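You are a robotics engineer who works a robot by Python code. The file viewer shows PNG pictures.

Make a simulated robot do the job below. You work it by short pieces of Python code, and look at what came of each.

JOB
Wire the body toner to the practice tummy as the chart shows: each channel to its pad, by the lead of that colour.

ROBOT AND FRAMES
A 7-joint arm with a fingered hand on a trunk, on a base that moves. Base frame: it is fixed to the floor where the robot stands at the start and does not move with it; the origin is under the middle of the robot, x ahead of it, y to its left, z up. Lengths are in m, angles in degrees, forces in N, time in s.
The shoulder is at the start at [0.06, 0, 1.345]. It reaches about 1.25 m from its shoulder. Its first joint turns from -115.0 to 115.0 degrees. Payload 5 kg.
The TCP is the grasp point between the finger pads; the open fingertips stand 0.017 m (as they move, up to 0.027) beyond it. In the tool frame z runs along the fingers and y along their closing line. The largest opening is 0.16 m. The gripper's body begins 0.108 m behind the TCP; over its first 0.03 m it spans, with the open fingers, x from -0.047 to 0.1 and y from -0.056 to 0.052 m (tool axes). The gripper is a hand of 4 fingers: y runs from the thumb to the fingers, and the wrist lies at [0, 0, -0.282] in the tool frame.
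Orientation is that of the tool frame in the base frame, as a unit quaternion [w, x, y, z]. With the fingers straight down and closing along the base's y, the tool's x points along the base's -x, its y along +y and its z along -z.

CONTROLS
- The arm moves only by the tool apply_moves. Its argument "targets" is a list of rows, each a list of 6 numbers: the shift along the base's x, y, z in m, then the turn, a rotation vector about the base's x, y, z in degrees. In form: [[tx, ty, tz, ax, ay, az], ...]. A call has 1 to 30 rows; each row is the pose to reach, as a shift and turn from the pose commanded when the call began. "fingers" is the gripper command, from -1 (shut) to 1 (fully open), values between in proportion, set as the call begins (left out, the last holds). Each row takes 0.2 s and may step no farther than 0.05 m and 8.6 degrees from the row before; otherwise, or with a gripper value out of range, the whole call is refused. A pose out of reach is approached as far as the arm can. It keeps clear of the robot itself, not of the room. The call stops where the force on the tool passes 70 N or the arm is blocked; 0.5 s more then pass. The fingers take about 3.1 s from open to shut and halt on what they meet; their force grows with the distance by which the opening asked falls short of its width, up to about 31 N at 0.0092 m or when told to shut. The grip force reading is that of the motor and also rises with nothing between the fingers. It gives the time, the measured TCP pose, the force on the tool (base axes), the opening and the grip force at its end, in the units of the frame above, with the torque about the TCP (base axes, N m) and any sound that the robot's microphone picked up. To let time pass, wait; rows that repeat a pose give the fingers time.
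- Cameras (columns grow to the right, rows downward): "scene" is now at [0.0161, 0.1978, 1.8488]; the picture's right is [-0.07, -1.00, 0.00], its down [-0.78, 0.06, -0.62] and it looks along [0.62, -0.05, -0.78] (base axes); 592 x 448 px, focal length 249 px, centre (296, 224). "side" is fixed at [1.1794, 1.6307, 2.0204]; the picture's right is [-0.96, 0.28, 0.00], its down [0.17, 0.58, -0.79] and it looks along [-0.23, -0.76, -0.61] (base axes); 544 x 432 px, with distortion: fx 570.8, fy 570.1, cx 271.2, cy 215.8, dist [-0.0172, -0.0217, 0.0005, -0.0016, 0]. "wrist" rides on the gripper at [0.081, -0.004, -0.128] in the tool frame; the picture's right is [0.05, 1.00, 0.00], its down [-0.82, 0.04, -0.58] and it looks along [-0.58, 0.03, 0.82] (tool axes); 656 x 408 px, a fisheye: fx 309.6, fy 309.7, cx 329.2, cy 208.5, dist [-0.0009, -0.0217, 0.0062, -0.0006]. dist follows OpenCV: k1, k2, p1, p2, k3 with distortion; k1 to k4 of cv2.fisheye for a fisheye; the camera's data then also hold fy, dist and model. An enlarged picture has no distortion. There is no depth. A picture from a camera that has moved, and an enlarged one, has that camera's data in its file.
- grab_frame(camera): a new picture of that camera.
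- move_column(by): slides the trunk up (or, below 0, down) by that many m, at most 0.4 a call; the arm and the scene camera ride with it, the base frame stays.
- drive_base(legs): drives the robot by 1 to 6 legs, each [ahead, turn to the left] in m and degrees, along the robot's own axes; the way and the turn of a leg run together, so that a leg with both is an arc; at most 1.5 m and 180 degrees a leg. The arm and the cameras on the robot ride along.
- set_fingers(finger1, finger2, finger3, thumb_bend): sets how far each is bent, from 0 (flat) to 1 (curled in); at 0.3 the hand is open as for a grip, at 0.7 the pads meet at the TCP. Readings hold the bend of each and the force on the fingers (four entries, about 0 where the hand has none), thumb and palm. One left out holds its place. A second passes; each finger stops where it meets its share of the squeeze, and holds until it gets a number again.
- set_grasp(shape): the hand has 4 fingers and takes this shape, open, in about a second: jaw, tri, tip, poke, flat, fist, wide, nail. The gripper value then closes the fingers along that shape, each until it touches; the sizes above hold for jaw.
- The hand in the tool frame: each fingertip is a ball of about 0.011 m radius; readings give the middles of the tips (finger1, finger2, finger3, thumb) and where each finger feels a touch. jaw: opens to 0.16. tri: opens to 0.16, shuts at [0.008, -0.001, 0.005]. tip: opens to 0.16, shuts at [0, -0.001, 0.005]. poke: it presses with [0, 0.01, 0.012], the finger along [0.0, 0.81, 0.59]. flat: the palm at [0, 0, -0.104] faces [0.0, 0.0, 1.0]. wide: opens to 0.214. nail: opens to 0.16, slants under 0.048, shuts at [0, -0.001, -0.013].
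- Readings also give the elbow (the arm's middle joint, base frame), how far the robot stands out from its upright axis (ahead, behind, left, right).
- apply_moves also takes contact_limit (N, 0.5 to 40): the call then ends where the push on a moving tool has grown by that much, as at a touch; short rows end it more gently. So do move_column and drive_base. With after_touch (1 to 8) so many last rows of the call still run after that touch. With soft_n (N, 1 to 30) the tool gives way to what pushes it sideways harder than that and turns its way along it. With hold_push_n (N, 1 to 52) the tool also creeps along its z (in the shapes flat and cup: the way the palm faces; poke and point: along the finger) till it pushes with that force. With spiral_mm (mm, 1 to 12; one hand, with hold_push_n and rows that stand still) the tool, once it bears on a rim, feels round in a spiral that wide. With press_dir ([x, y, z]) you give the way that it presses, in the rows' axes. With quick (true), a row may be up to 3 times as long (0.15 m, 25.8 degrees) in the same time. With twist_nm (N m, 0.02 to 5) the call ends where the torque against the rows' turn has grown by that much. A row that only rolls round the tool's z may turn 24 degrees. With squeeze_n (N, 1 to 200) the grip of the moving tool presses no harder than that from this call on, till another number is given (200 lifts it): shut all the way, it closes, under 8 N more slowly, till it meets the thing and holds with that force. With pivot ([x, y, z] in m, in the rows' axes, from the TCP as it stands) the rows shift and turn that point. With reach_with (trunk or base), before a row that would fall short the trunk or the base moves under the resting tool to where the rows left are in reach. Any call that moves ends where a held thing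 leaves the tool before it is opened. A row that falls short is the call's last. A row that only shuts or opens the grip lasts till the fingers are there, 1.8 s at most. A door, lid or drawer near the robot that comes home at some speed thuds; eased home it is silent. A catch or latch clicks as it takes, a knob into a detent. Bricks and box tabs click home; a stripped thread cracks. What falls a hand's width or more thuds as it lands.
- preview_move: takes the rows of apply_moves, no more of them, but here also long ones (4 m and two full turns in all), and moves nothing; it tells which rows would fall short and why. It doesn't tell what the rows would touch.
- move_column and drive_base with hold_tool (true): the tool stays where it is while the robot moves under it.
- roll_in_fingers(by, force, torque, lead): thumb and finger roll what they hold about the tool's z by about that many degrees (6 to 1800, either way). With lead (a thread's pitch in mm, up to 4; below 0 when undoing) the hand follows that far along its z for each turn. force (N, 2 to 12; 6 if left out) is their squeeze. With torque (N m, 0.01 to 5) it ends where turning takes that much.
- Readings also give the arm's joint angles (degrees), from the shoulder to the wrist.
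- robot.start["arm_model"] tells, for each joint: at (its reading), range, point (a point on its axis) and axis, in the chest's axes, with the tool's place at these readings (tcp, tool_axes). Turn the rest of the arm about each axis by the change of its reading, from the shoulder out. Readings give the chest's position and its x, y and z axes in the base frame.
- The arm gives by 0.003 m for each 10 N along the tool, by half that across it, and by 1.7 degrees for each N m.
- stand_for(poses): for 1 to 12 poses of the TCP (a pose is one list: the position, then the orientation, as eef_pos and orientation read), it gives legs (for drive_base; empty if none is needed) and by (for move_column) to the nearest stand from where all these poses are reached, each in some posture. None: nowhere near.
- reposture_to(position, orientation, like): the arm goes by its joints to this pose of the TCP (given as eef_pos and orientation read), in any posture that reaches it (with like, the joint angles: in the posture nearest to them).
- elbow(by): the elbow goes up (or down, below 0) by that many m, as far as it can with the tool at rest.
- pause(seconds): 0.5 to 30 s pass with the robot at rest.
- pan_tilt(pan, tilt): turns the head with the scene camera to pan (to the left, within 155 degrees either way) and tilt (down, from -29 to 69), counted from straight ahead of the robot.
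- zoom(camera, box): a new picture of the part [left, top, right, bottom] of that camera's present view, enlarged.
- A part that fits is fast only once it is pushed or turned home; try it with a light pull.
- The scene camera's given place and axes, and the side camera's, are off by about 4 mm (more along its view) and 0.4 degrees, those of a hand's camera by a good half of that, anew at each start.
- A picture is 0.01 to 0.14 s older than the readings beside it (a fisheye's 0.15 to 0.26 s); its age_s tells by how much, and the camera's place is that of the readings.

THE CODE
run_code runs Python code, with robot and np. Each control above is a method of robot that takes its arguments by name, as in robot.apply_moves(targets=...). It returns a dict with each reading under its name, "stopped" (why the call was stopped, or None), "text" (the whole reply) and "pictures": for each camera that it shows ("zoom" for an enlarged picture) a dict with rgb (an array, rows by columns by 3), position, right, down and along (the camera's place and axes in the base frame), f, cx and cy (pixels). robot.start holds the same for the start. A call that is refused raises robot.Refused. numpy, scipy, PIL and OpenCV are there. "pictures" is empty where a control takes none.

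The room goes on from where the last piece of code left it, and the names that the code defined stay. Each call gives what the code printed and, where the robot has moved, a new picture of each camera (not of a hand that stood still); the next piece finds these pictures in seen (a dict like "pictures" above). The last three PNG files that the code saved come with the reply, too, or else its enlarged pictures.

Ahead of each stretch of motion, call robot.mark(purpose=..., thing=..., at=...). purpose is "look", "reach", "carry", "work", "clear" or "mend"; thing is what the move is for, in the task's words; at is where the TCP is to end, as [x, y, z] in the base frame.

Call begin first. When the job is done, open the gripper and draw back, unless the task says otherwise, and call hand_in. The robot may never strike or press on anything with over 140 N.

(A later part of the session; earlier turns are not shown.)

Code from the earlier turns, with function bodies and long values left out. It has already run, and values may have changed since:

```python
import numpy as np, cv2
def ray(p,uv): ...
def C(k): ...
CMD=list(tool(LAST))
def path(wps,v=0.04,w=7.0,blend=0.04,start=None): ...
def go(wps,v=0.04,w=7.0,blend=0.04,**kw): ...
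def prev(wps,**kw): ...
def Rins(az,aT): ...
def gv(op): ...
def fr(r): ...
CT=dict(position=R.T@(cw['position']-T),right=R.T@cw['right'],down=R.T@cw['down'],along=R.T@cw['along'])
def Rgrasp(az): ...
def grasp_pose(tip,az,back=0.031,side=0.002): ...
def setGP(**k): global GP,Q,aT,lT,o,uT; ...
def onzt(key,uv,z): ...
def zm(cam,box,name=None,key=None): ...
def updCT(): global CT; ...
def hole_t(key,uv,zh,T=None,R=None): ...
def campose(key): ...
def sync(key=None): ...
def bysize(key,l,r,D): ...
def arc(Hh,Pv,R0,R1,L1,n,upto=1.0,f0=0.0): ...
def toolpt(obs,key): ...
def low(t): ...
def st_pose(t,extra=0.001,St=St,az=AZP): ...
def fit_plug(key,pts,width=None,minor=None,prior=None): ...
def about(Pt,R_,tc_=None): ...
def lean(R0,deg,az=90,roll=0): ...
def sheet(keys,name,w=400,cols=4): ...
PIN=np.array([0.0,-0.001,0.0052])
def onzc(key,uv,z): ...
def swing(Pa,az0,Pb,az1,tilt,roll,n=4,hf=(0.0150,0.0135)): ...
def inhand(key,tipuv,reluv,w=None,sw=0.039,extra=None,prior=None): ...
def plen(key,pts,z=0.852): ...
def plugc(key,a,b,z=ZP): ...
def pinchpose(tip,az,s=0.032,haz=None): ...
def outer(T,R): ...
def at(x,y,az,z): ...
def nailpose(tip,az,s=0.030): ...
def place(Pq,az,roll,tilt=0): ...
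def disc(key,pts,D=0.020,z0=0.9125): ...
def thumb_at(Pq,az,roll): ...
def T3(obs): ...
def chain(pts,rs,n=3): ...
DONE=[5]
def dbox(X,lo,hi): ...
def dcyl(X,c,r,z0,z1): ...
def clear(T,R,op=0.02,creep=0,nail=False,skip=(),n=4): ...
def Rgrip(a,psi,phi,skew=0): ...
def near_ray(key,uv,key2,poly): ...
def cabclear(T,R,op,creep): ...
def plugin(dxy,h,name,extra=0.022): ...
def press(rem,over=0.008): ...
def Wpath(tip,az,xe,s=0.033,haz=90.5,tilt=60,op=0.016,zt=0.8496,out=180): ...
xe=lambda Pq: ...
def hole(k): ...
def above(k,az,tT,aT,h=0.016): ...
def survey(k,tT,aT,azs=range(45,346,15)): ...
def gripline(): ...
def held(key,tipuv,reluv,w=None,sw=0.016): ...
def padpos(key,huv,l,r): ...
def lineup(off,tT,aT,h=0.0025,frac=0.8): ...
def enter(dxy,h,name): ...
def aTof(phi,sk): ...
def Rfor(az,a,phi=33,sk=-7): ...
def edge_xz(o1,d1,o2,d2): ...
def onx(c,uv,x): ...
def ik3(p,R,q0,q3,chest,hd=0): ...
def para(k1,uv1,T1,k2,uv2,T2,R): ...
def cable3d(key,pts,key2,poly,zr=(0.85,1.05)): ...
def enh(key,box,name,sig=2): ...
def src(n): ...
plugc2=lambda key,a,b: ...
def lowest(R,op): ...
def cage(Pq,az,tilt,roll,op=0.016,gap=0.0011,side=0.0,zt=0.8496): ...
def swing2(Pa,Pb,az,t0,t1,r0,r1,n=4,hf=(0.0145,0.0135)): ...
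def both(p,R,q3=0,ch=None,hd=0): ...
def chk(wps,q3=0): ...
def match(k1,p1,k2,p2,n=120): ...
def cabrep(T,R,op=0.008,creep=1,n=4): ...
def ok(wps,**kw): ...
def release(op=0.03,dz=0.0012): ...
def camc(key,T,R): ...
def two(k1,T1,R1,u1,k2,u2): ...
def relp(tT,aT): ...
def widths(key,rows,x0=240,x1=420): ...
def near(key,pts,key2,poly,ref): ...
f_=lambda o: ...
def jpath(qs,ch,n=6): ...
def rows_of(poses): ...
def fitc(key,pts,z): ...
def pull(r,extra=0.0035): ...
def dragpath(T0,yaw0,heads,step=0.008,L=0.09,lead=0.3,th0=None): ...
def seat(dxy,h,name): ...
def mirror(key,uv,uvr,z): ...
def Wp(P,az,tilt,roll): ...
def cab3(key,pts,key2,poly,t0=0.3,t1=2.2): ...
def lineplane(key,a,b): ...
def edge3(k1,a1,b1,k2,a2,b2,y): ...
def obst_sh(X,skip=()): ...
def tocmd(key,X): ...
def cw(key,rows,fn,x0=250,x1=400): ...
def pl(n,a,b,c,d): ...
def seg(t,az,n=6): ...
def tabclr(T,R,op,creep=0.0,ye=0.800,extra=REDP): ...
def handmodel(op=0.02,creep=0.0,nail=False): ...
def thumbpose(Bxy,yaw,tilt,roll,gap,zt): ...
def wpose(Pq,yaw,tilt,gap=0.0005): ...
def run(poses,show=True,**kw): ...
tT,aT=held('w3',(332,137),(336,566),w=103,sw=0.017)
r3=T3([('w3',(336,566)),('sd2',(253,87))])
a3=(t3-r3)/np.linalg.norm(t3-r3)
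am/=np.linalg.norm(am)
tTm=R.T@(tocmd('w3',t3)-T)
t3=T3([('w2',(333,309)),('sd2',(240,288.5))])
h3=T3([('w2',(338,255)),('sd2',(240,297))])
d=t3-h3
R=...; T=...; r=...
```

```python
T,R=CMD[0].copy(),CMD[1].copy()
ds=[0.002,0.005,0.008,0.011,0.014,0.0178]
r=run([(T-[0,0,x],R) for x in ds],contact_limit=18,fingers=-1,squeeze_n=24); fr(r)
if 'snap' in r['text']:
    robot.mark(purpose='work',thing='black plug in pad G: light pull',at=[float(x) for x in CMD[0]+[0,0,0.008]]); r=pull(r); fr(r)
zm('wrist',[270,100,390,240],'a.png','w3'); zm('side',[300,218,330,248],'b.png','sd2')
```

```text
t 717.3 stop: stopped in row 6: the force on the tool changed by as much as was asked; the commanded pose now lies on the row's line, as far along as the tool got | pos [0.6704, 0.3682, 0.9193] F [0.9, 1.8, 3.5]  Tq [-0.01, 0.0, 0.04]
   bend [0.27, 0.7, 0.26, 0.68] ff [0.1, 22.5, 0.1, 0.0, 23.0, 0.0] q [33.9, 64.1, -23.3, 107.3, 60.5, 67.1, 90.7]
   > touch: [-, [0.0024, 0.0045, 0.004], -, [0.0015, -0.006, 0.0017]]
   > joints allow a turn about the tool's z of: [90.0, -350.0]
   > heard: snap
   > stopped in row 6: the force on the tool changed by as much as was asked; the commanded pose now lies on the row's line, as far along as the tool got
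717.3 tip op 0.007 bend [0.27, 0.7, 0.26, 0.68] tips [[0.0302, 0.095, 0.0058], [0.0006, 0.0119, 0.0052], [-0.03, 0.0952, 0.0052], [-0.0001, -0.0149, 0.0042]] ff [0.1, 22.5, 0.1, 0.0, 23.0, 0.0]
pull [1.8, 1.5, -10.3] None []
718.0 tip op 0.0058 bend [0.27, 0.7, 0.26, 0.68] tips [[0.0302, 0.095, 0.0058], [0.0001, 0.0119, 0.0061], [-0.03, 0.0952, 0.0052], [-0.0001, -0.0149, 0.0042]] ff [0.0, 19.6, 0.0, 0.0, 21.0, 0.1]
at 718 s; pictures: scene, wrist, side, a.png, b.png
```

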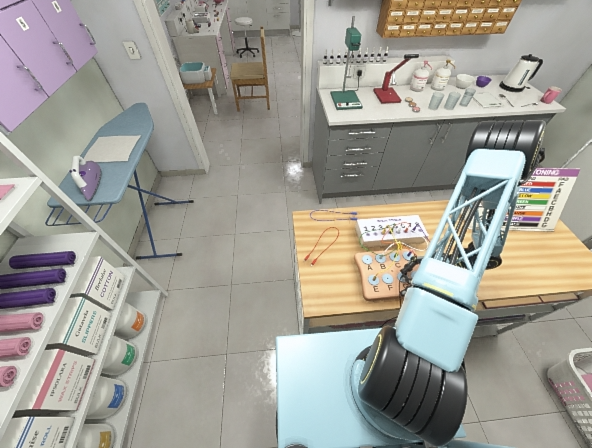

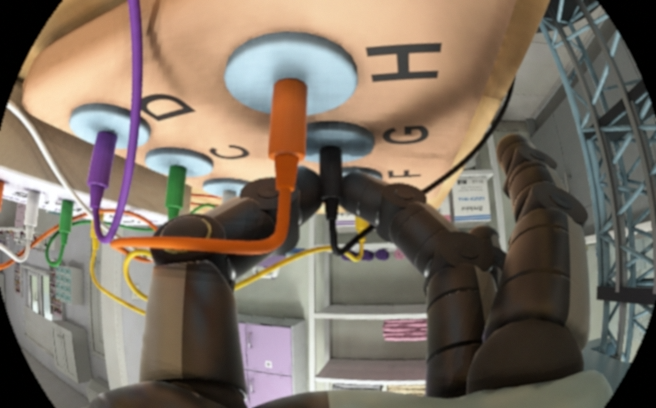

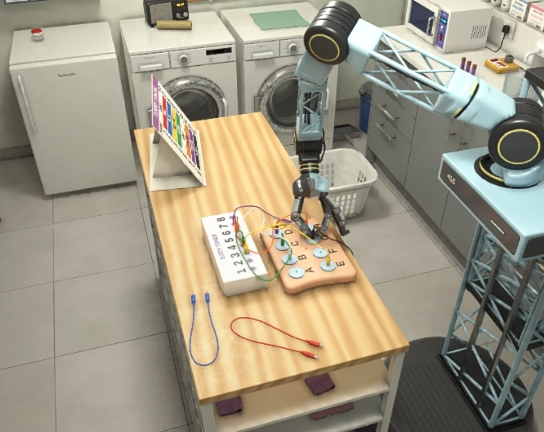

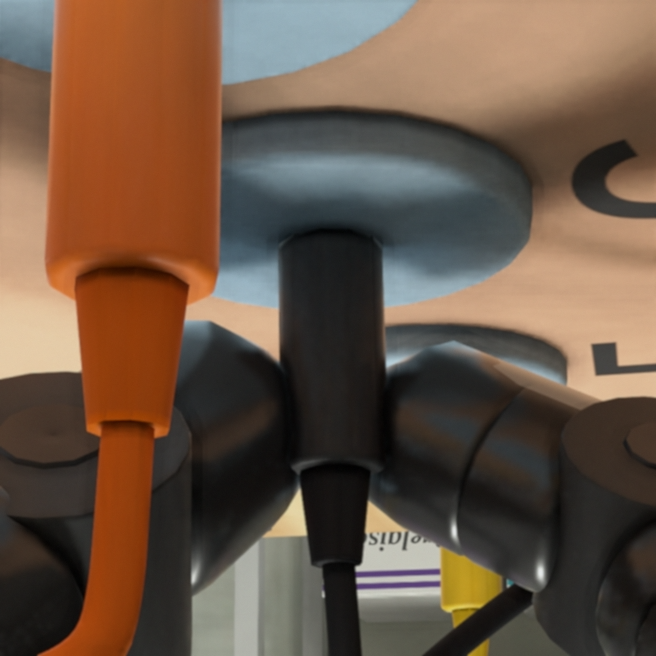

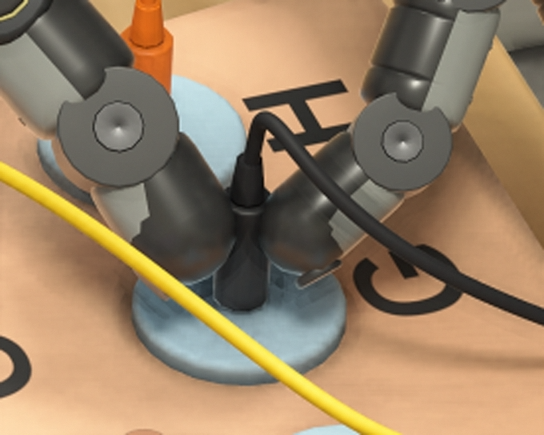

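```python
DONE.append('G')
T,R=CMD[0].copy(),CMD[1].copy()
T1=T-[0,0,0.003]-0.045*R[:,2]+[0,0,0.006]
Rp=Rins(188,aTof(33,-4))
wps=[(T1,R),(np.array([0.63,0.30,1.03]),Rins(248,aTof(42,-2))),(np.array([0.52,0.29,1.00]),Rins(222,aTof(37,-3))),(np.array([0.485,0.32,0.86]),Rins(200,aTof(33,-4)))]
for p,R_ in wps: print(np.round(p,2),'d %.2f'%np.linalg.norm(p-0.282*R_[:,2]-np.array([0.275,0.657,1.352])),[q for q in both(p,R_) if q[5]>0],clear(p,R_,0.03,n=1))
robot.mark(purpose='clear',thing='black plug in pad G',at=[float(x) for x in wps[1][0]])
release(op=0.026,dz=0.003)
if ok(wps):
    ps=path(wps,v=0.03,w=7,blend=0.025); print(len(ps))
    r=run(ps[:5],show=False)
    if not r['stopped']:
        robot.mark(purpose='reach',thing="black lead's free plug",at=[0.555,0.42,0.58])
        r=run(ps[5:])
    zm('wrist',[250,0,520,200],'a.png','w1'); zm('scene',[360,260,440,340],'c.png','sc4')
```

```text
[0.66 0.34 0.96] d 0.65 [[56, 57, 0, 106, 37, 56, 107]] [(17.0, 'th', 'plugH')]
[0.63 0.3  1.03] d 0.62 [[61, 49, 0, 110, 35, 58, 111]] [(69.3, 'th', 'plugH')]
[0.52 0.29 1.  ] d 0.53 [[75, 46, 0, 124, 47, 43, 107]] [(106.4, 'th', 'tummy')]
[0.48 0.32 0.86] d 0.49 [[80, 61, 0, 129, 88, 31, 78]] [(48.1, 'th', 'table')]
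every row is in reach
15
t 723.5 stop: None | pos [0.4817, 0.3182, 0.8599] F [0.6, 0.4, 0.1]  Tq [-0.01, -0.04, 0.0]
   bend [0.02, 0.64, 0.01, 0.63] ff [0.0, 0.0, 0.0, 0.1, 0.0, 0.1] q [53.4, 67.0, -25.7, 128.8, 96.6, 57.4, 79.9]
   > joints allow a turn about the tool's z of: [90.0, -270.0]
at 723 s; pictures: scene, wrist, side, a.png, c.png
```

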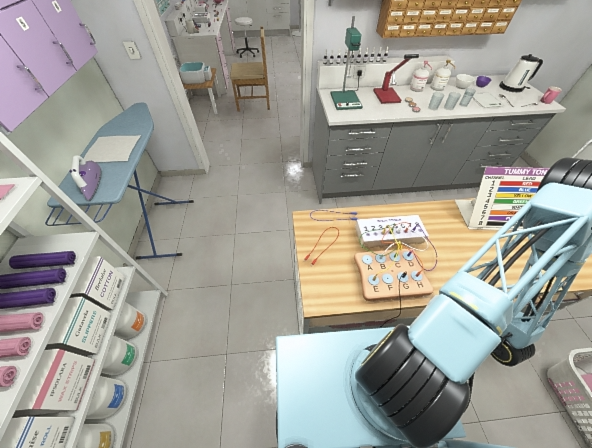

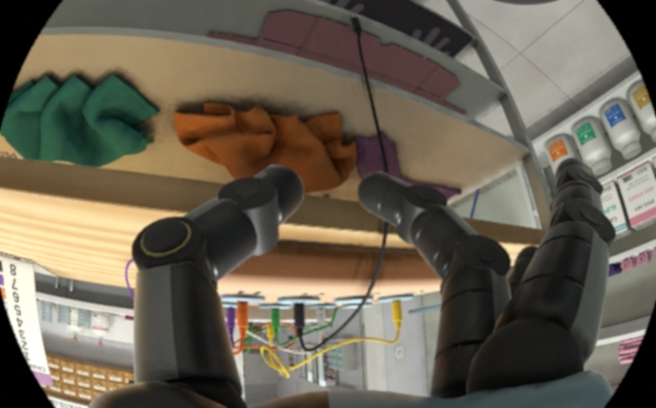

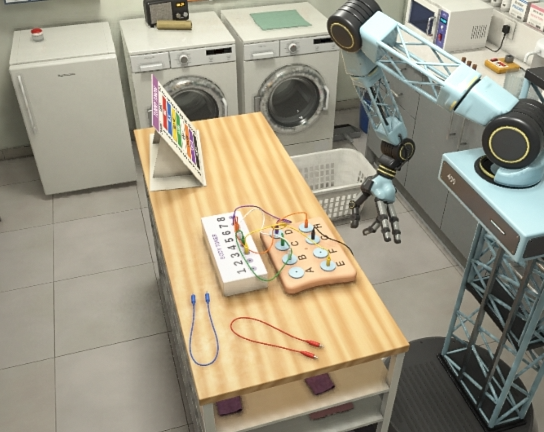

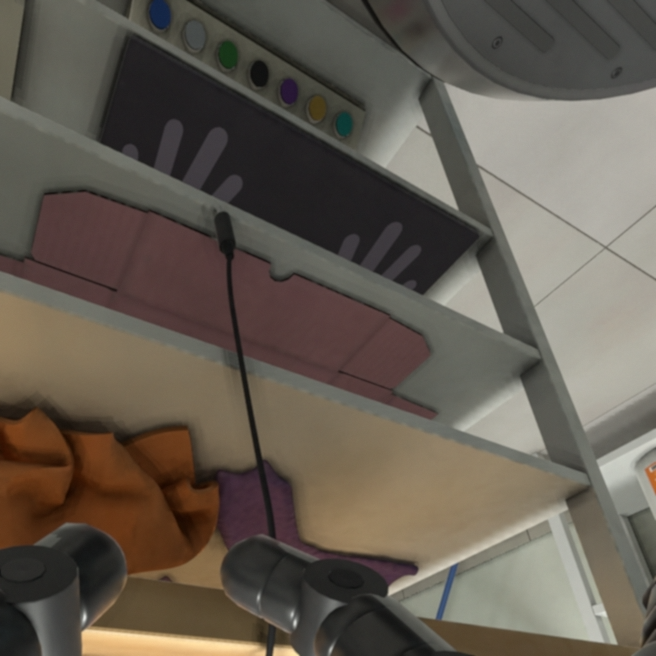

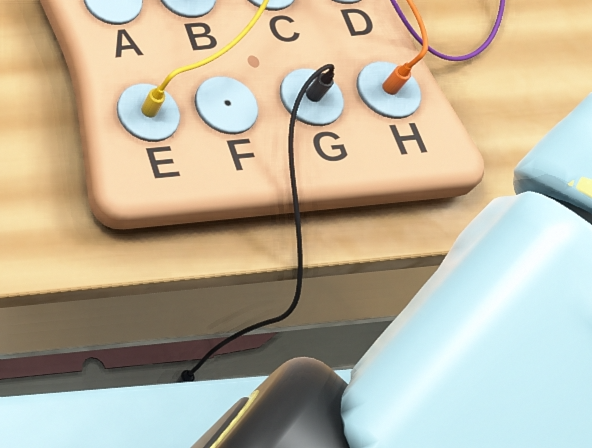

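```python
rel=T3([('w1',(229,256)),('sc4',(192,371))])
o,d=ray(C('w1'),(221,207)); ts=np.linspace(0.2,0.5,3000); X=o+ts[:,None]*d; L=np.linalg.norm(X-rel,axis=1); i=np.where(np.abs(L-0.05)<0.0002)[0]; print(X[i[0]],X[i[-1]])
tip=X[i[-1]]; a=(tip-rel)/0.05; print(a)
a=np.array([0,0,-1.]); G=rel+0.017*a
for az_ in (186,190):
  for phi in (33,38):
    R_=Rfor(az_,a,phi,-5); T_=G-R_@PIN; print(az_,phi,clear(T_,R_,0.024,n=3),[q for q in both(T_,R_) if q[5]>0])
Rg=Rfor(188,a,35,-5); Tg=G-Rg@PIN; Tp=Tg-0.045*Rg[:,2]-[0.008,0,0]
wps=[(np.array([0.49,0.385,0.70]),Rg),(Tp,Rg)]
for p,R_ in path(wps): print(np.round(p,3),clear(p,R_,0.026,n=2))
prev(wps+[(Tg,Rg)])
```

```text
[0.5614 0.4086 0.5831] [0.001 0.001]
[0.5249 0.3808 0.6032] [0.5619 0.4083 0.533 ]
[ 0.0096 -0.0071 -1.0026]
186 33 [(15.4, 'th', 'shelf2'), (18.7, 'f3', 'shelf1'), (22.1, 'f2', 'shelf2')] [[65, 99, 0, 108, 129, 44, 60]]
186 38 [(15.7, 'th', 'shelf2'), (22.4, 'f2', 'shelf2'), (24.7, 'f3', 'shelf1')] [[69, 100, 0, 106, 123, 47, 61]]
190 33 [(15.4, 'th', 'shelf2'), (22.2, 'f2', 'shelf2'), (24.2, 'palm', 'shelf1')] [[66, 98, 0, 107, 125, 42, 60]]
190 38 [(15.7, 'th', 'shelf2'), (22.5, 'f2', 'shelf2'), (30.6, 'f3', 'shelf1')] [[69, 100, 0, 105, 118, 45, 62]]
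[0.485 0.326 0.846] [(48.7, 'th', 'table'), (68.4, 'f2', 'table')]
[0.486 0.337 0.819] [(50.8, 'th', 'table'), (66.8, 'f2', 'table')]
[0.487 0.351 0.785] [(57.3, 'th', 'table'), (73.8, 'f2', 'table')]
[0.488 0.364 0.75 ] [(69.9, 'th', 'table'), (79.6, 'f3', 'table')]
[0.491 0.377 0.716] [(64.0, 'th', 'shelf1'), (78.2, 'f2', 'shelf1')]
[0.498 0.387 0.682] [(49.2, 'th', 'shelf1'), (61.8, 'f2', 'shelf1')]
[0.51  0.394 0.648] [(41.7, 'th', 'shelf1'), (50.2, 'f2', 'shelf1')]
[0.52  0.398 0.621] [(39.2, 'th', 'shelf1'), (45.2, 'f3', 'shelf1')]
[0.526 0.4   0.607] [(39.9, 'th', 'shelf1'), (40.5, 'f3', 'shelf1')]
every row is in reach
fingertips at the last pose, as now bent (base frame): [[0.501, 0.523, 0.576], [0.556, 0.431, 0.567], [0.549, 0.53, 0.61], [0.564, 0.383, 0.564]]
at 723 s; pictures: scene, wrist, side
```

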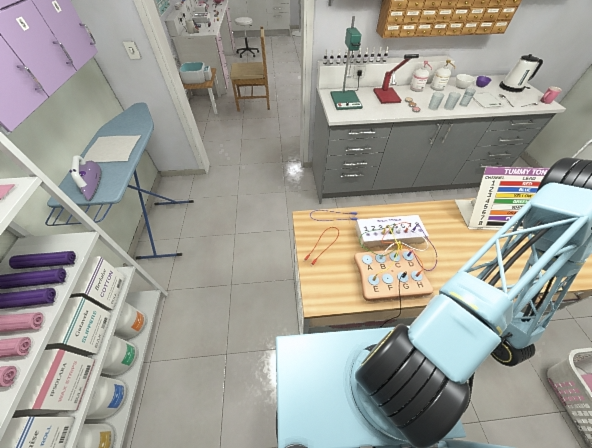

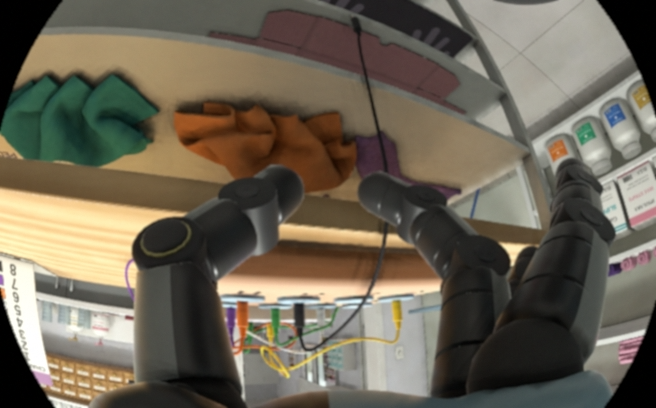

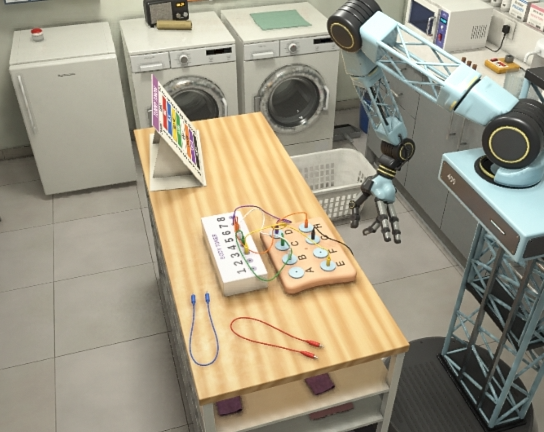

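```python
robot.mark(purpose='reach',thing="black lead's free plug",at=[float(x) for x in Tg])
r=go(wps,v=0.03,fingers=gv(0.024)); print(r['elbow'])
zm('wrist',[250,70,410,250],'a.png','w2'); zm('scene',[365,305,410,345],'c.png','sc5')
```

```text
t 726.0 stop: None | pos [0.5244, 0.3998, 0.6068] F [-0.9, -0.1, -0.1]  Tq [0.0, -0.02, 0.0]
   bend [0.01, 0.64, 0.01, 0.64] ff [0.0, 0.0, 0.0, 0.0, 0.0, 0.0] q [55.9, 97.0, -11.0, 111.6, 124.4, 57.8, 69.6]
   > joints allow a turn about the tool's z of: [160.0, -120.0]
[0.5401, 0.2442, 1.2549]
at 726 s; pictures: scene, wrist, side, a.png, c.png
```

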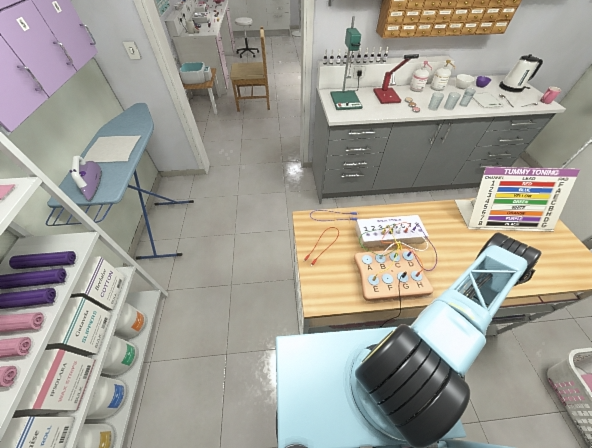

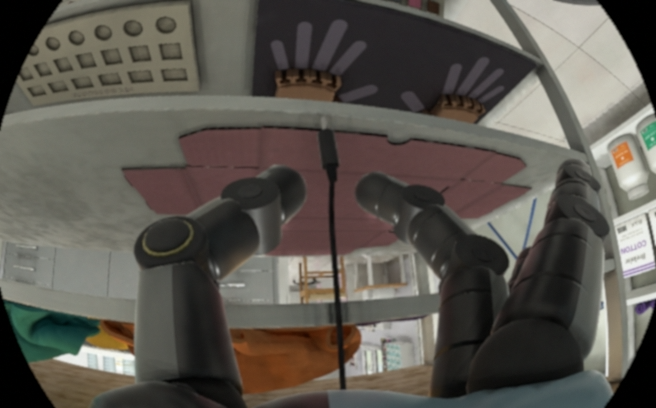

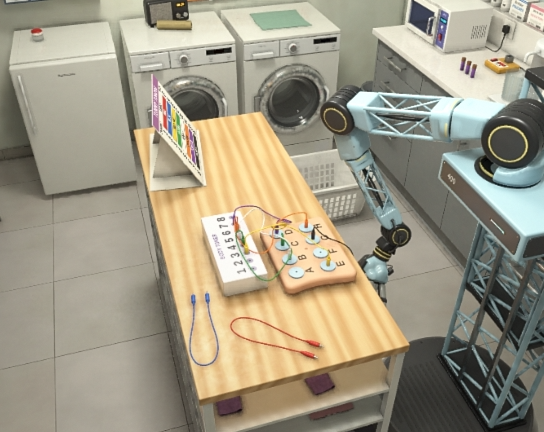

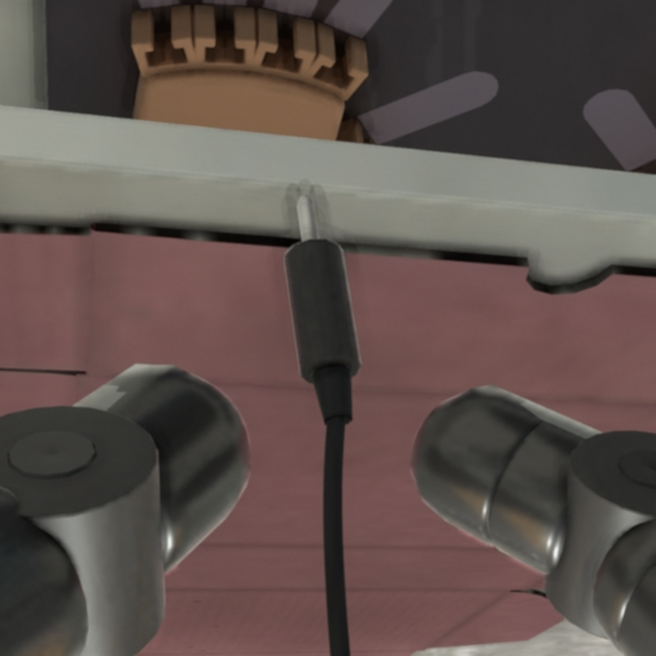

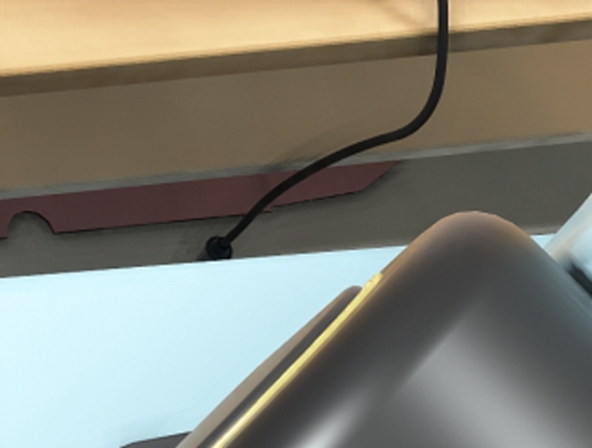

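```python
T,R=CMD[0].copy(),CMD[1].copy()
rel=T3([('w2',(338,419)),('sc5',(226,242))]); rel2=T3([('w2',(338,419)),('w1',(229,256))]); tip2=T3([('w2',(303,194)),('w1',(221,207))])
print(np.linalg.norm(rel2-tip2),(tip2-rel2)/np.linalg.norm(tip2-rel2),tocmd('w2',rel),tocmd('w2',rel2),tocmd('w2',tip2))
widths('w2',[270,310,355],260,380)
for mn in (-0.5,-0.58,-0.66):
    tT_,aT_=fit_plug('w2',{0:(303,194),0.050:(338,419)},width=(0.036,60.5),minor=mn); print(T+R@tT_,T+R@(tT_-0.05*aT_),R@aT_)
print(T+R@CT['position'])
```

```text
[0.5603 0.4104 0.5812] [0.0022 0.0022]
[0.5636 0.4124 0.578 ] [0.0011 0.0011]
[0.5655 0.4103 0.5259] [0.0007 0.0007]
0.052174942242747636 [ 0.0365 -0.0388 -0.9986] [0.5623 0.4103 0.5829] [0.5655 0.4122 0.5798] [0.5675 0.4101 0.5277]
270 [286.4 343.3] [19. 20.]
310 [292.  350.1] [18. 23.]
355 [298.5 357.4] [20. 23.]
tip [ 0.0123 -0.0063  0.0847] phi 38.2 skew -10.0 res [ 0.   0.  -0.  -0.   0.1  0.1]
[0.5634 0.4084 0.5305] [0.5653 0.4132 0.5802] [-0.0374 -0.0959 -0.9947]
tip [ 0.0129 -0.0063  0.0824] phi 35.9 skew -9.7 res [ 0.1  0.5 -0.1 -0.5  1.2  1.6]
[0.5616 0.4079 0.532 ] [0.5616 0.4121 0.5818] [ 0.001  -0.0834 -0.9965]
tip [ 0.0135 -0.0063  0.0802] phi 33.9 skew -9.5 res [ 0.1  0.9 -0.2 -0.9  2.2  3.3]
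[0.56   0.4075 0.5334] [0.5583 0.4111 0.5833] [ 0.0333 -0.0727 -0.9968]
[0.3894 0.3622 0.6639]
at 726 s; pictures: none, as the robot has not moved
```

```python
tipm=np.array([0.5625,0.4083,0.5312]); am=np.array([-0.005,-0.08,-0.997]); am/=np.linalg.norm(am)
Rg=Rfor(188,am,35,-5); Tg=tipm-0.0335*am-Rg@PIN; print(clear(Tg,Rg,0.024))
robot.mark(purpose='reach',thing="black lead's free plug",at=[float(x) for x in Tg])
r=go([(Tg-0.02*Rg[:,2],Rg),(Tg,Rg)],v=0.012,blend=0.01,contact_limit=4)
zm('wrist',[260,90,400,250],'a.png','w3'); widths('w3',[305,360,430],260,400)
```

```text
[(15.9, 'th', 'shelf2'), (18.7, 'f2', 'shelf2'), (26.1, 'f3', 'shelf1'), (27.0, 'th', 'shelf1')]
t 728.6 stop: None | pos [0.5579, 0.4118, 0.568] F [0.1, -0.5, -0.4]  Tq [-0.01, 0.0, 0.0]
   bend [0.01, 0.64, 0.01, 0.64] ff [0.1, 0.0, 0.1, 0.0, 0.0, 0.0] q [51.8, 100.7, -7.8, 108.0, 134.3, 57.1, 64.3]
   > joints allow a turn about the tool's z of: [170.0, -90.0]
305 [276.  359.8] [17. 17.]
360 [278.3 364.9] [18. 23.]
430 [281.6 371.3] [21. 19.]
at 729 s; pictures: scene, wrist, side, a.png
```

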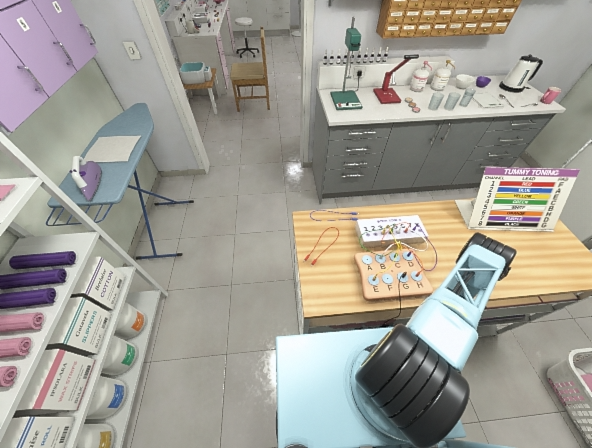

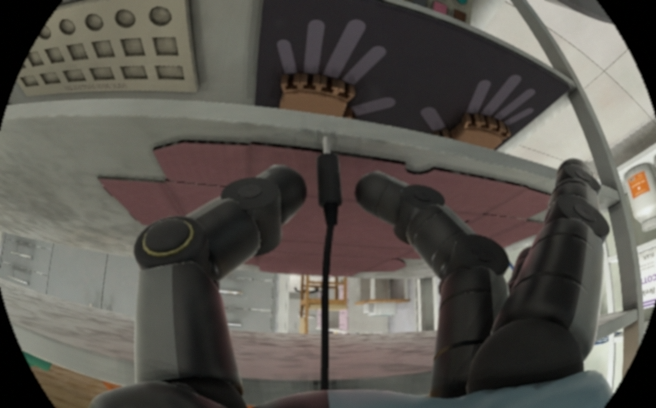

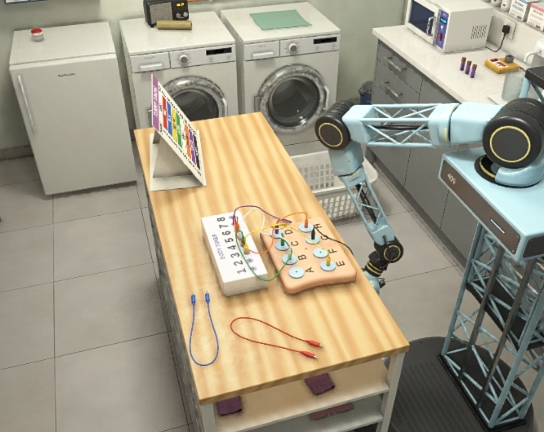

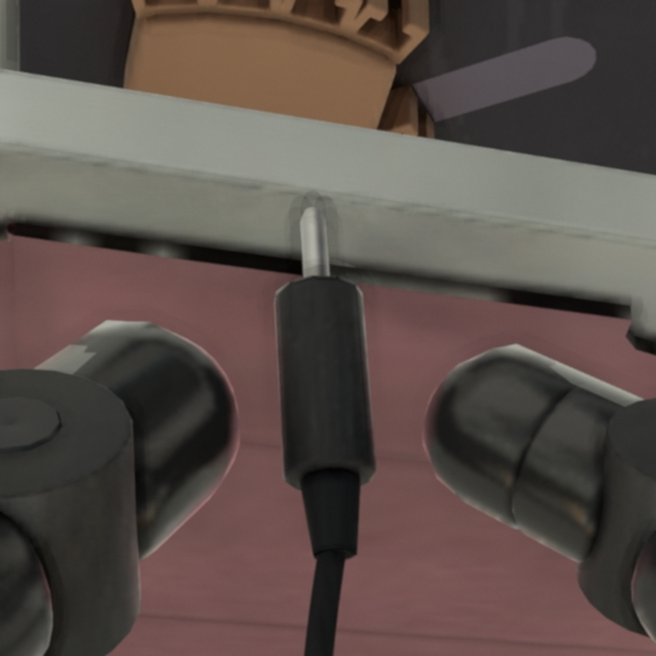

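```python
T,R=CMD[0].copy(),CMD[1].copy()
r=run([(T+[0.0005,0,0],R)]*2,fingers=-1,squeeze_n=22); fr(r)
zm('wrist',[260,90,400,250],'a.png','w3')
```

```text
t 730.5 stop: None | pos [0.5578, 0.4116, 0.5682] F [0.1, 0.2, 0.0]  Tq [-0.01, -0.02, 0.0]
   bend [0.18, 0.7, 0.18, 0.67] ff [0.1, 19.1, 0.1, 0.0, 19.5, 0.0] q [51.8, 100.7, -7.8, 108.1, 134.3, 57.1, 64.3]
   > touch: [-, [0.0008, 0.0057, 0.004], -, [0.0016, -0.006, 0.0021]]
   > joints allow a turn about the tool's z of: [180.0, -90.0]
730.5 tip op 0.0088 bend [0.18, 0.7, 0.18, 0.67] tips [[0.0304, 0.1057, -0.0014], [-0.0002, 0.0116, 0.005], [-0.0297, 0.1059, -0.0014], [0.0003, -0.0163, 0.0033]] ff [0.1, 19.1, 0.1, 0.0, 19.5, 0.0]
at 730 s; pictures: scene, wrist, side, a.png
```

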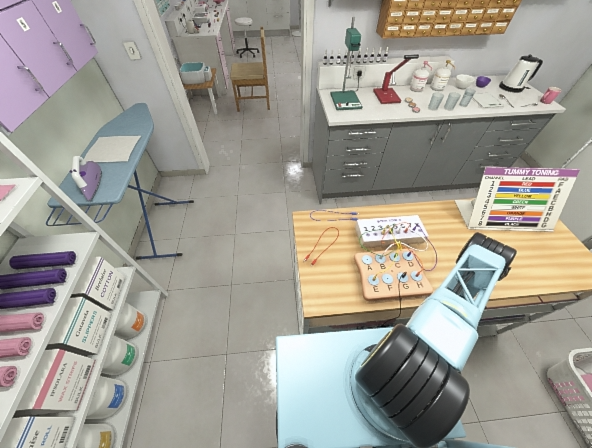

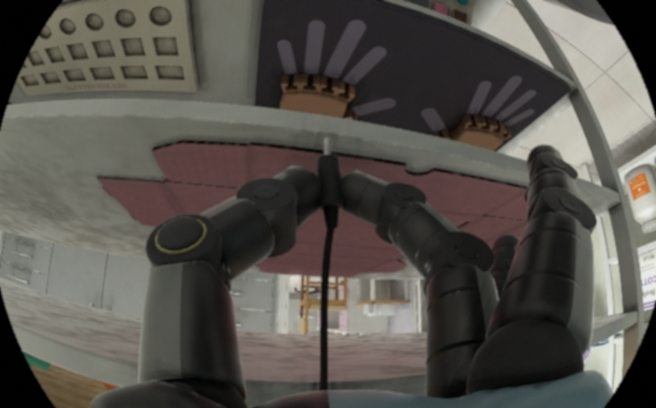

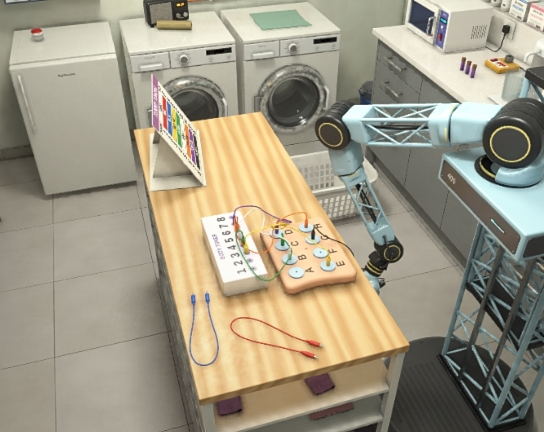

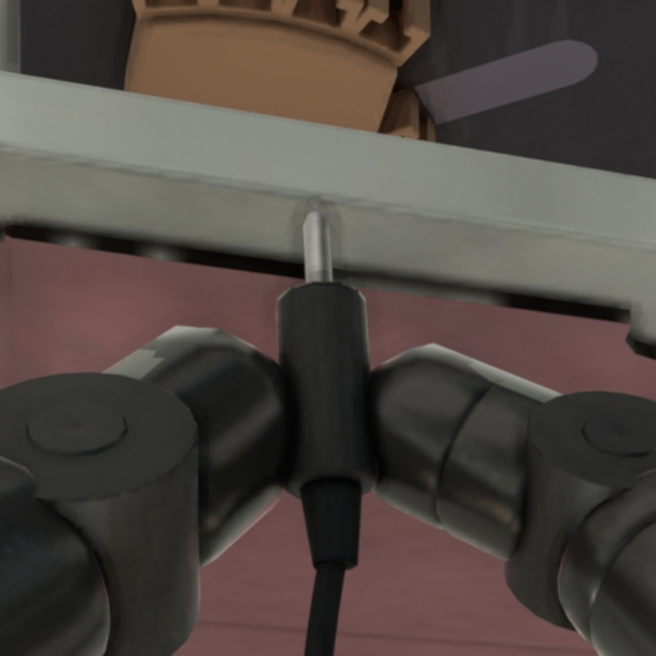

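```python
tT,aT=held('w3',(316,211),(336,565),w=88,sw=0.017)
T,R=CMD[0].copy(),CMD[1].copy()
wps=[(T+[-0.05,-0.008,0.05],R),(np.array([0.49,0.37,0.74]),Rins(190,aT)),(np.array([0.49,0.34,0.90]),Rins(202,aT)),(np.array([0.53,0.29,1.10]),Rins(225,aT)),(np.array([0.70,0.22,1.16]),Rins(245,aT)),(np.array([0.86,0.20,1.08]),Rins(258,aT)),above(8,260,tT,aT,0.06),above(8,260,tT,aT,0.028)]
for p,R_ in wps: print(np.round(p,2),'d %.2f'%np.linalg.norm(p-0.282*R_[:,2]-np.array([0.275,0.657,1.352])),[q for q in both(p,R_) if q[5]>0])
ps=path(wps,v=0.03,blend=0.035); print(len(ps),min(clear(p,R_,0.008,creep=1,n=1)[0] for p,R_ in ps))
if ok(wps):
    robot.mark(purpose='carry',thing='black plug to socket 8',at=[float(x) for x in wps[-1][0]])
    k=[i for i,(p,_) in enumerate(ps) if p[0]>0.66][0]
    r=run(ps[:k],squeeze_n=24); fr(r)
    zm('side',[195,100,385,300],'b.png','sd1')
```

```text
tip [ 0.0195 -0.0033  0.0276] phi 36.0 skew -4.7 s 30.9 res [0.4 1.3] G [ 0.0018 -0.0001  0.0025]
[0.51 0.4  0.62] d 0.58 [[74, 95, 0, 115, 129, 45, 46]]
[0.49 0.37 0.74] d 0.52 [[81, 80, 0, 125, 112, 39, 58]]
[0.49 0.34 0.9 ] d 0.47 [[80, 58, 0, 132, 81, 34, 83]]
[0.53 0.29 1.1 ] d 0.53 [[73, 35, 0, 124, 37, 52, 120]]
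[0.7  0.22 1.16] d 0.71 [[58, 42, 0, 95, 27, 71, 130]]
[0.86 0.2  1.08] d 0.85 [[47, 62, 0, 66, 25, 81, 132]]
[0.89 0.21 1.01] d 0.87 [[45, 69, 0, 60, 25, 79, 132]]
[0.89 0.21 0.98] d 0.88 [[45, 72, 0, 58, 25, 78, 131]]
37 (19.4, 'f2', 'plug7')
every row is in reach
t 735.8 stop: None | pos [0.6351, 0.2453, 1.138] F [0.1, 0.1, 0.3]  Tq [0.01, 0.01, 0.04]
   bend [0.27, 0.7, 0.24, 0.67] ff [0.0, 20.0, 0.1, 0.1, 20.1, 0.1] q [33.8, 44.3, -37.2, 107.8, 50.3, 76.4, 110.7]
   > touch: [-, [0.0016, 0.0052, 0.0045], -, [0.0012, -0.007, 0.0031]]
   > joints allow a turn about the tool's z of: [70.0, -340.0]
735.8 tip op 0.0089 bend [0.27, 0.7, 0.24, 0.67] tips [[0.0297, 0.094, 0.0035], [-0.0002, 0.0116, 0.005], [-0.0297, 0.0982, 0.0029], [0.0003, -0.0163, 0.0033]] ff [0.0, 20.0, 0.1, 0.1, 20.1, 0.1]
at 736 s; pictures: scene, wrist, side, b.png
```

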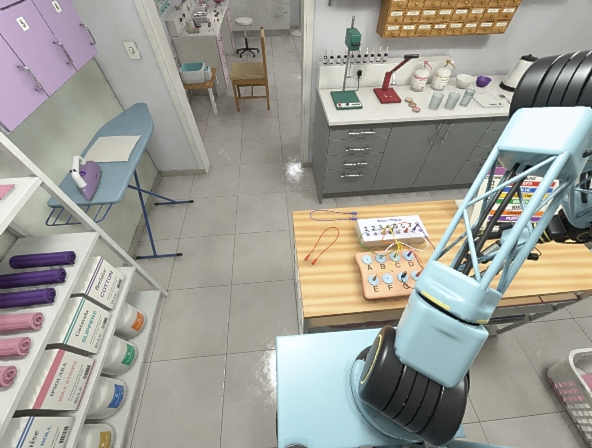

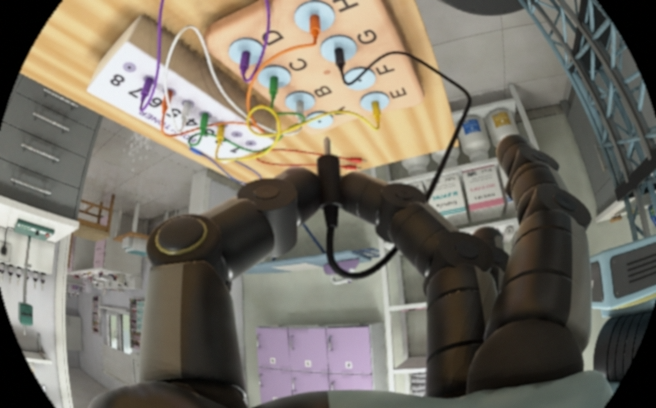

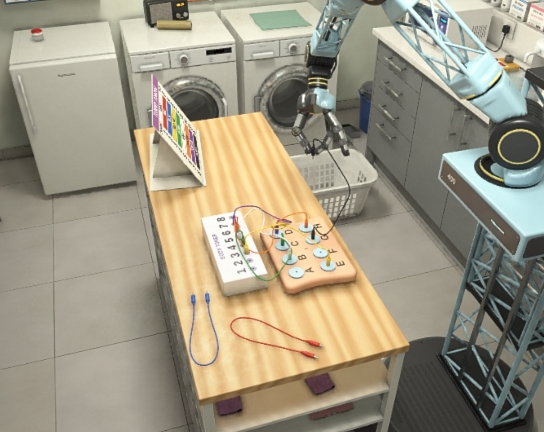

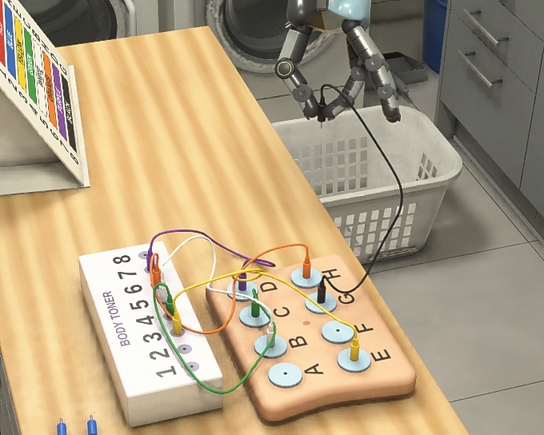

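```python
r=run(ps[k:],squeeze_n=24); fr(r)
zm('side',[195,165,345,285],'b.png','sd1'); zm('wrist',[260,40,400,240],'a.png','w3'); zm('side',[215,190,255,235],'c.png','sd2')
```

```text
t 739.8 stop: None | pos [0.8881, 0.2123, 0.975] F [0.4, 0.3, -0.6]  Tq [-0.01, -0.01, 0.04]
   bend [0.27, 0.7, 0.24, 0.67] ff [0.0, 19.9, 0.0, 0.0, 19.7, 0.0] q [32.1, 74.6, -26.4, 58.9, 49.2, 85.8, 121.3]
   > touch: [-, [0.0009, 0.0044, 0.0038], -, [0.0018, -0.0069, 0.0026]]
   > joints allow a turn about the tool's z of: [50.0, -340.0]
739.8 tip op 0.0088 bend [0.27, 0.7, 0.24, 0.67] tips [[0.0297, 0.094, 0.0035], [-0.0002, 0.0116, 0.005], [-0.0297, 0.0982, 0.0029], [0.0003, -0.0163, 0.0033]] ff [0.0, 19.9, 0.0, 0.0, 19.7, 0.0]
at 740 s; pictures: scene, wrist, side, b.png, a.png, c.png
```

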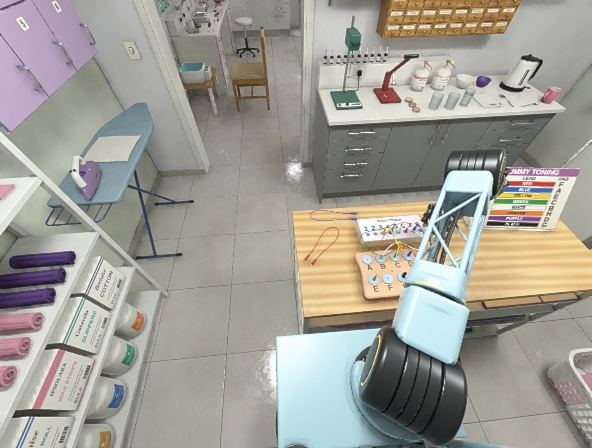

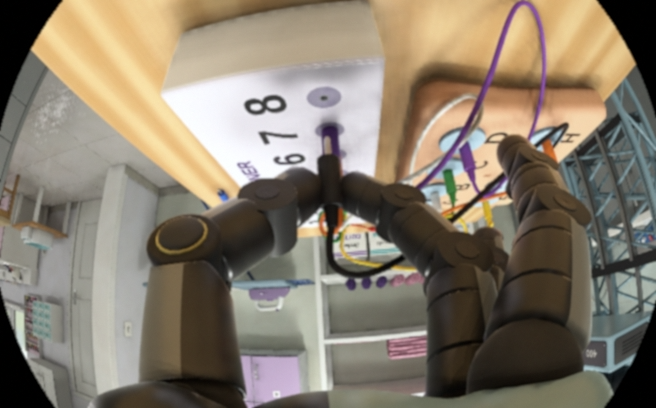

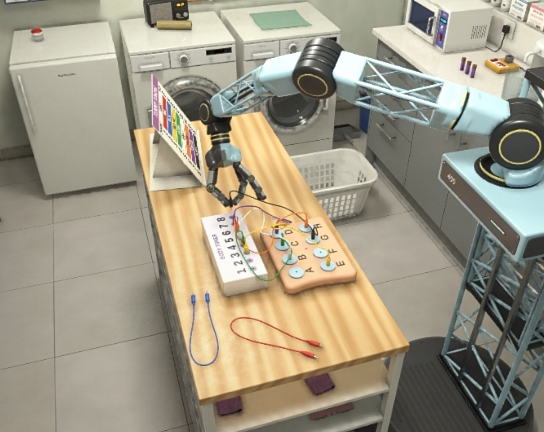

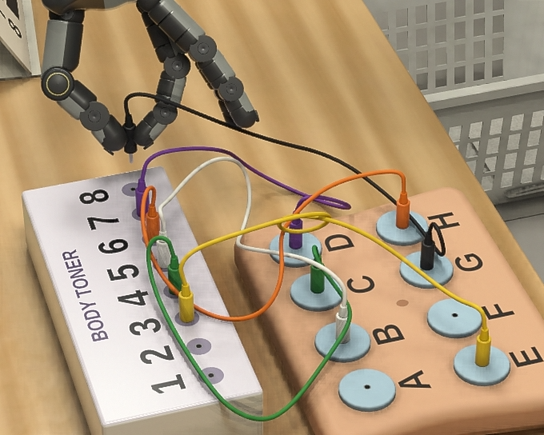

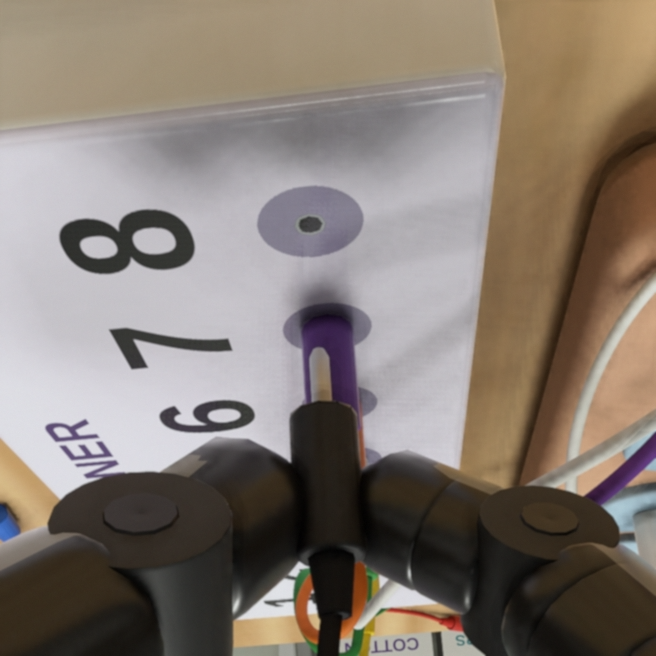

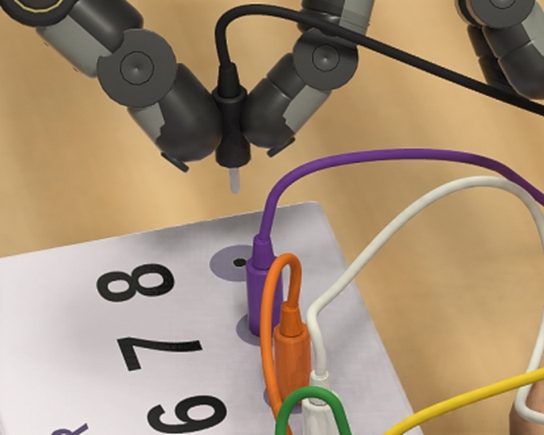

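```python
T,R=CMD[0].copy(),CMD[1].copy()
tT,aT=held('w3',(319,347),(333,613),w=68,sw=0.017)
t3=T3([('w3',(319,347)),('sd2',(235,192))]); r3=T3([('w3',(333,613)),('sd2',(227,66))]); h3=T3([('w3',(310,225)),('sd2',(240,262.5))])
a3=(t3-r3)/np.linalg.norm(t3-r3); print('tip-hole',t3-h3,a3,np.linalg.norm(t3-r3),'held axis',R@aT)
am=R.T@(0.5*(a3+R@aT)); am/=np.linalg.norm(am); tTm=R.T@(tocmd('w3',t3)-T)
assert np.linalg.norm((t3-h3)[:2])<0.008
r=lineup(t3-h3,tTm,am,h=0.0035); fr(r)
zm('wrist',[295,100,360,165],'a.png','w2'); zm('side',[215,195,255,240],'c.png','sd2')
```

```text
tip [ 0.0198 -0.0033  0.028 ] phi 35.1 skew -4.5 s 30.9 res [-0.  -0.1] G [ 0.002  -0.0012  0.0027]
[0.8881 0.2098 0.9404] [0.0007 0.0007]
[0.8883 0.2083 0.9901] [0.0006 0.0006]
[0.8883 0.2116 0.9126] [0.0005 0.0005]
tip-hole [-0.0002 -0.0018  0.0278] [-0.0031  0.0299 -0.9995] 0.0496682269925074 held axis [-0.0027  0.016  -0.9999]
t 741.5 stop: None | pos [0.888, 0.2148, 0.9507] F [-0.2, 0.1, -1.0]  Tq [0.03, 0.0, 0.01]
   bend [0.27, 0.7, 0.24, 0.67] ff [0.1, 19.8, 0.0, 0.1, 19.6, 0.0] q [31.9, 75.8, -26.1, 59.5, 49.6, 83.2, 120.3]
   > touch: [-, [0.0012, 0.0047, 0.0029], -, [0.0024, -0.0075, 0.0032]]
   > joints allow a turn about the tool's z of: [50.0, -340.0]
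741.5 tip op 0.0088 bend [0.27, 0.7, 0.24, 0.67] tips [[0.0297, 0.094, 0.0035], [-0.0002, 0.0116, 0.005], [-0.0297, 0.0982, 0.0029], [0.0003, -0.0163, 0.0033]] ff [0.1, 19.8, 0.0, 0.1, 19.6, 0.0]
at 741 s; pictures: scene, wrist, side, a.png, c.png
```

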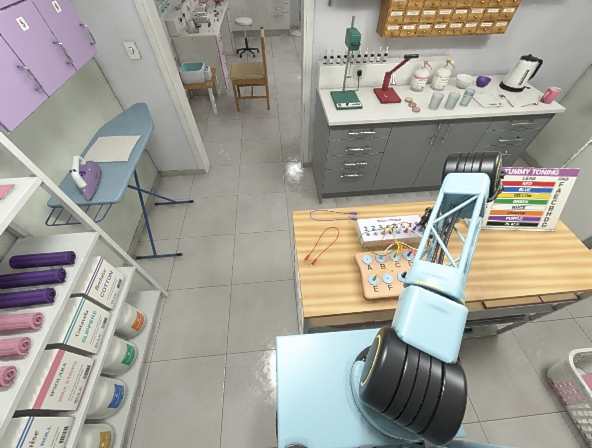

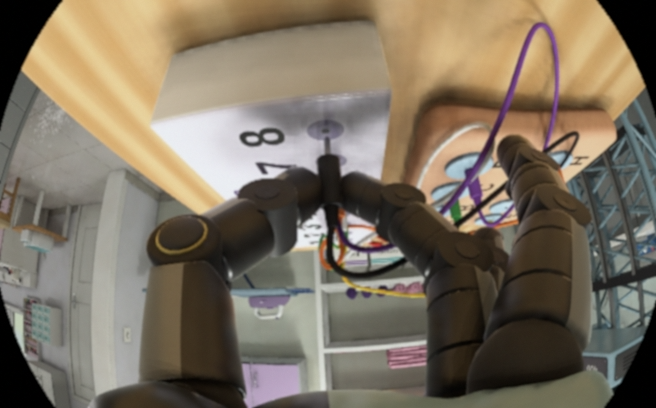

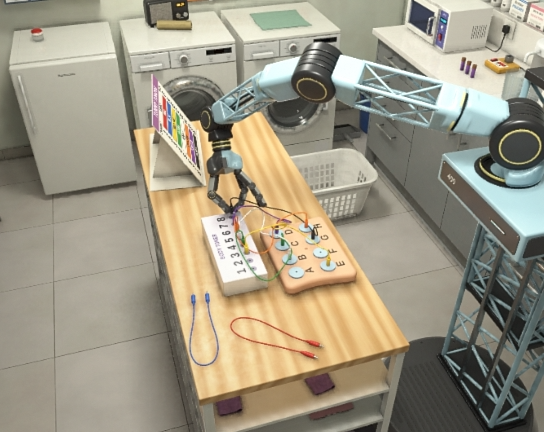

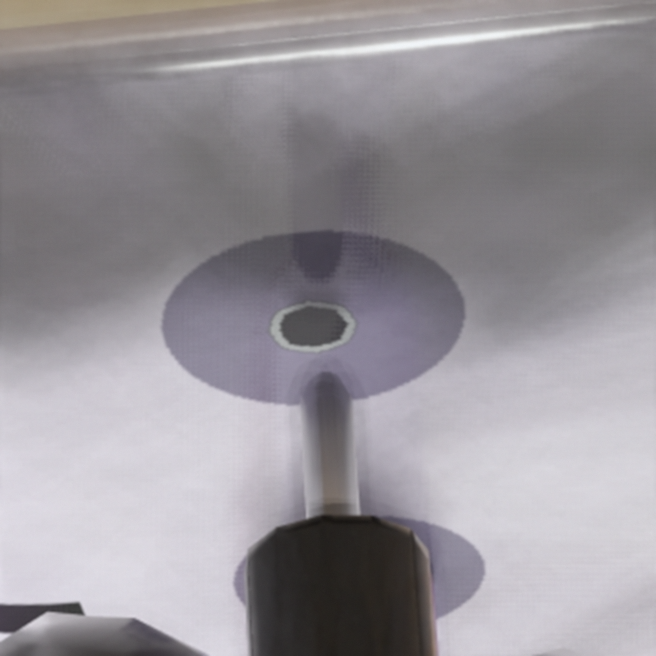

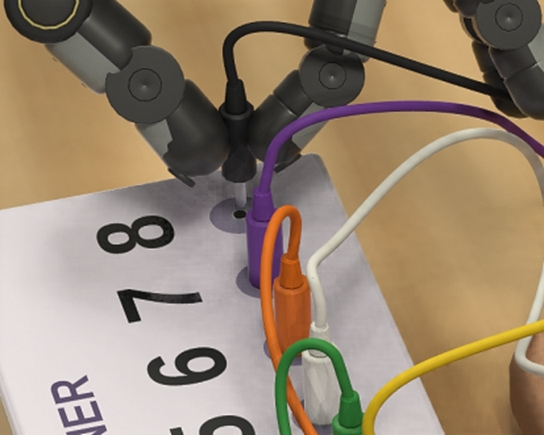

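```python
T,R=CMD[0].copy(),CMD[1].copy()
c,res=disc('w2',[(162,324),(465,313),(313,230),(313,405),(205,265),(422,258),(205,381),(425,372)]); print(c,res)
H=onzc('w2',(313,327),c[2]); Fp=onzc('w2',(322,325.5),c[2]); print(Fp-H)
r=seat((H-Fp)[:2],0.0037,'black plug into socket 8')
zm('wrist',[270,100,390,240],'b.png','w3'); zm('side',[215,195,255,240],'c.png','sd2')
```

```text
[0.8901 0.2132 0.9134] [ 0.13  0.13  0.2   0.   -0.17 -0.21 -0.06 -0.02]
[-0.0006 -0.0001  0.    ]
t 742.6 stop: None | pos [0.8882, 0.213, 0.9429] F [0.6, 0.7, 3.1]  Tq [0.02, 0.04, 0.01]
   bend [0.27, 0.7, 0.24, 0.67] ff [0.0, 20.2, 0.0, 0.0, 20.3, 0.0] q [32.1, 76.5, -25.9, 58.9, 49.6, 82.9, 120.4]
   > touch: [-, [0.0012, 0.0046, 0.0041], -, [0.0017, -0.0065, 0.0027]]
   > joints allow a turn about the tool's z of: [50.0, -330.0]
depth 4.0 mm [0.0, 20.2, 0.0, 0.0, 20.3, 0.0]
at 743 s; pictures: scene, wrist, side, b.png, c.png
```

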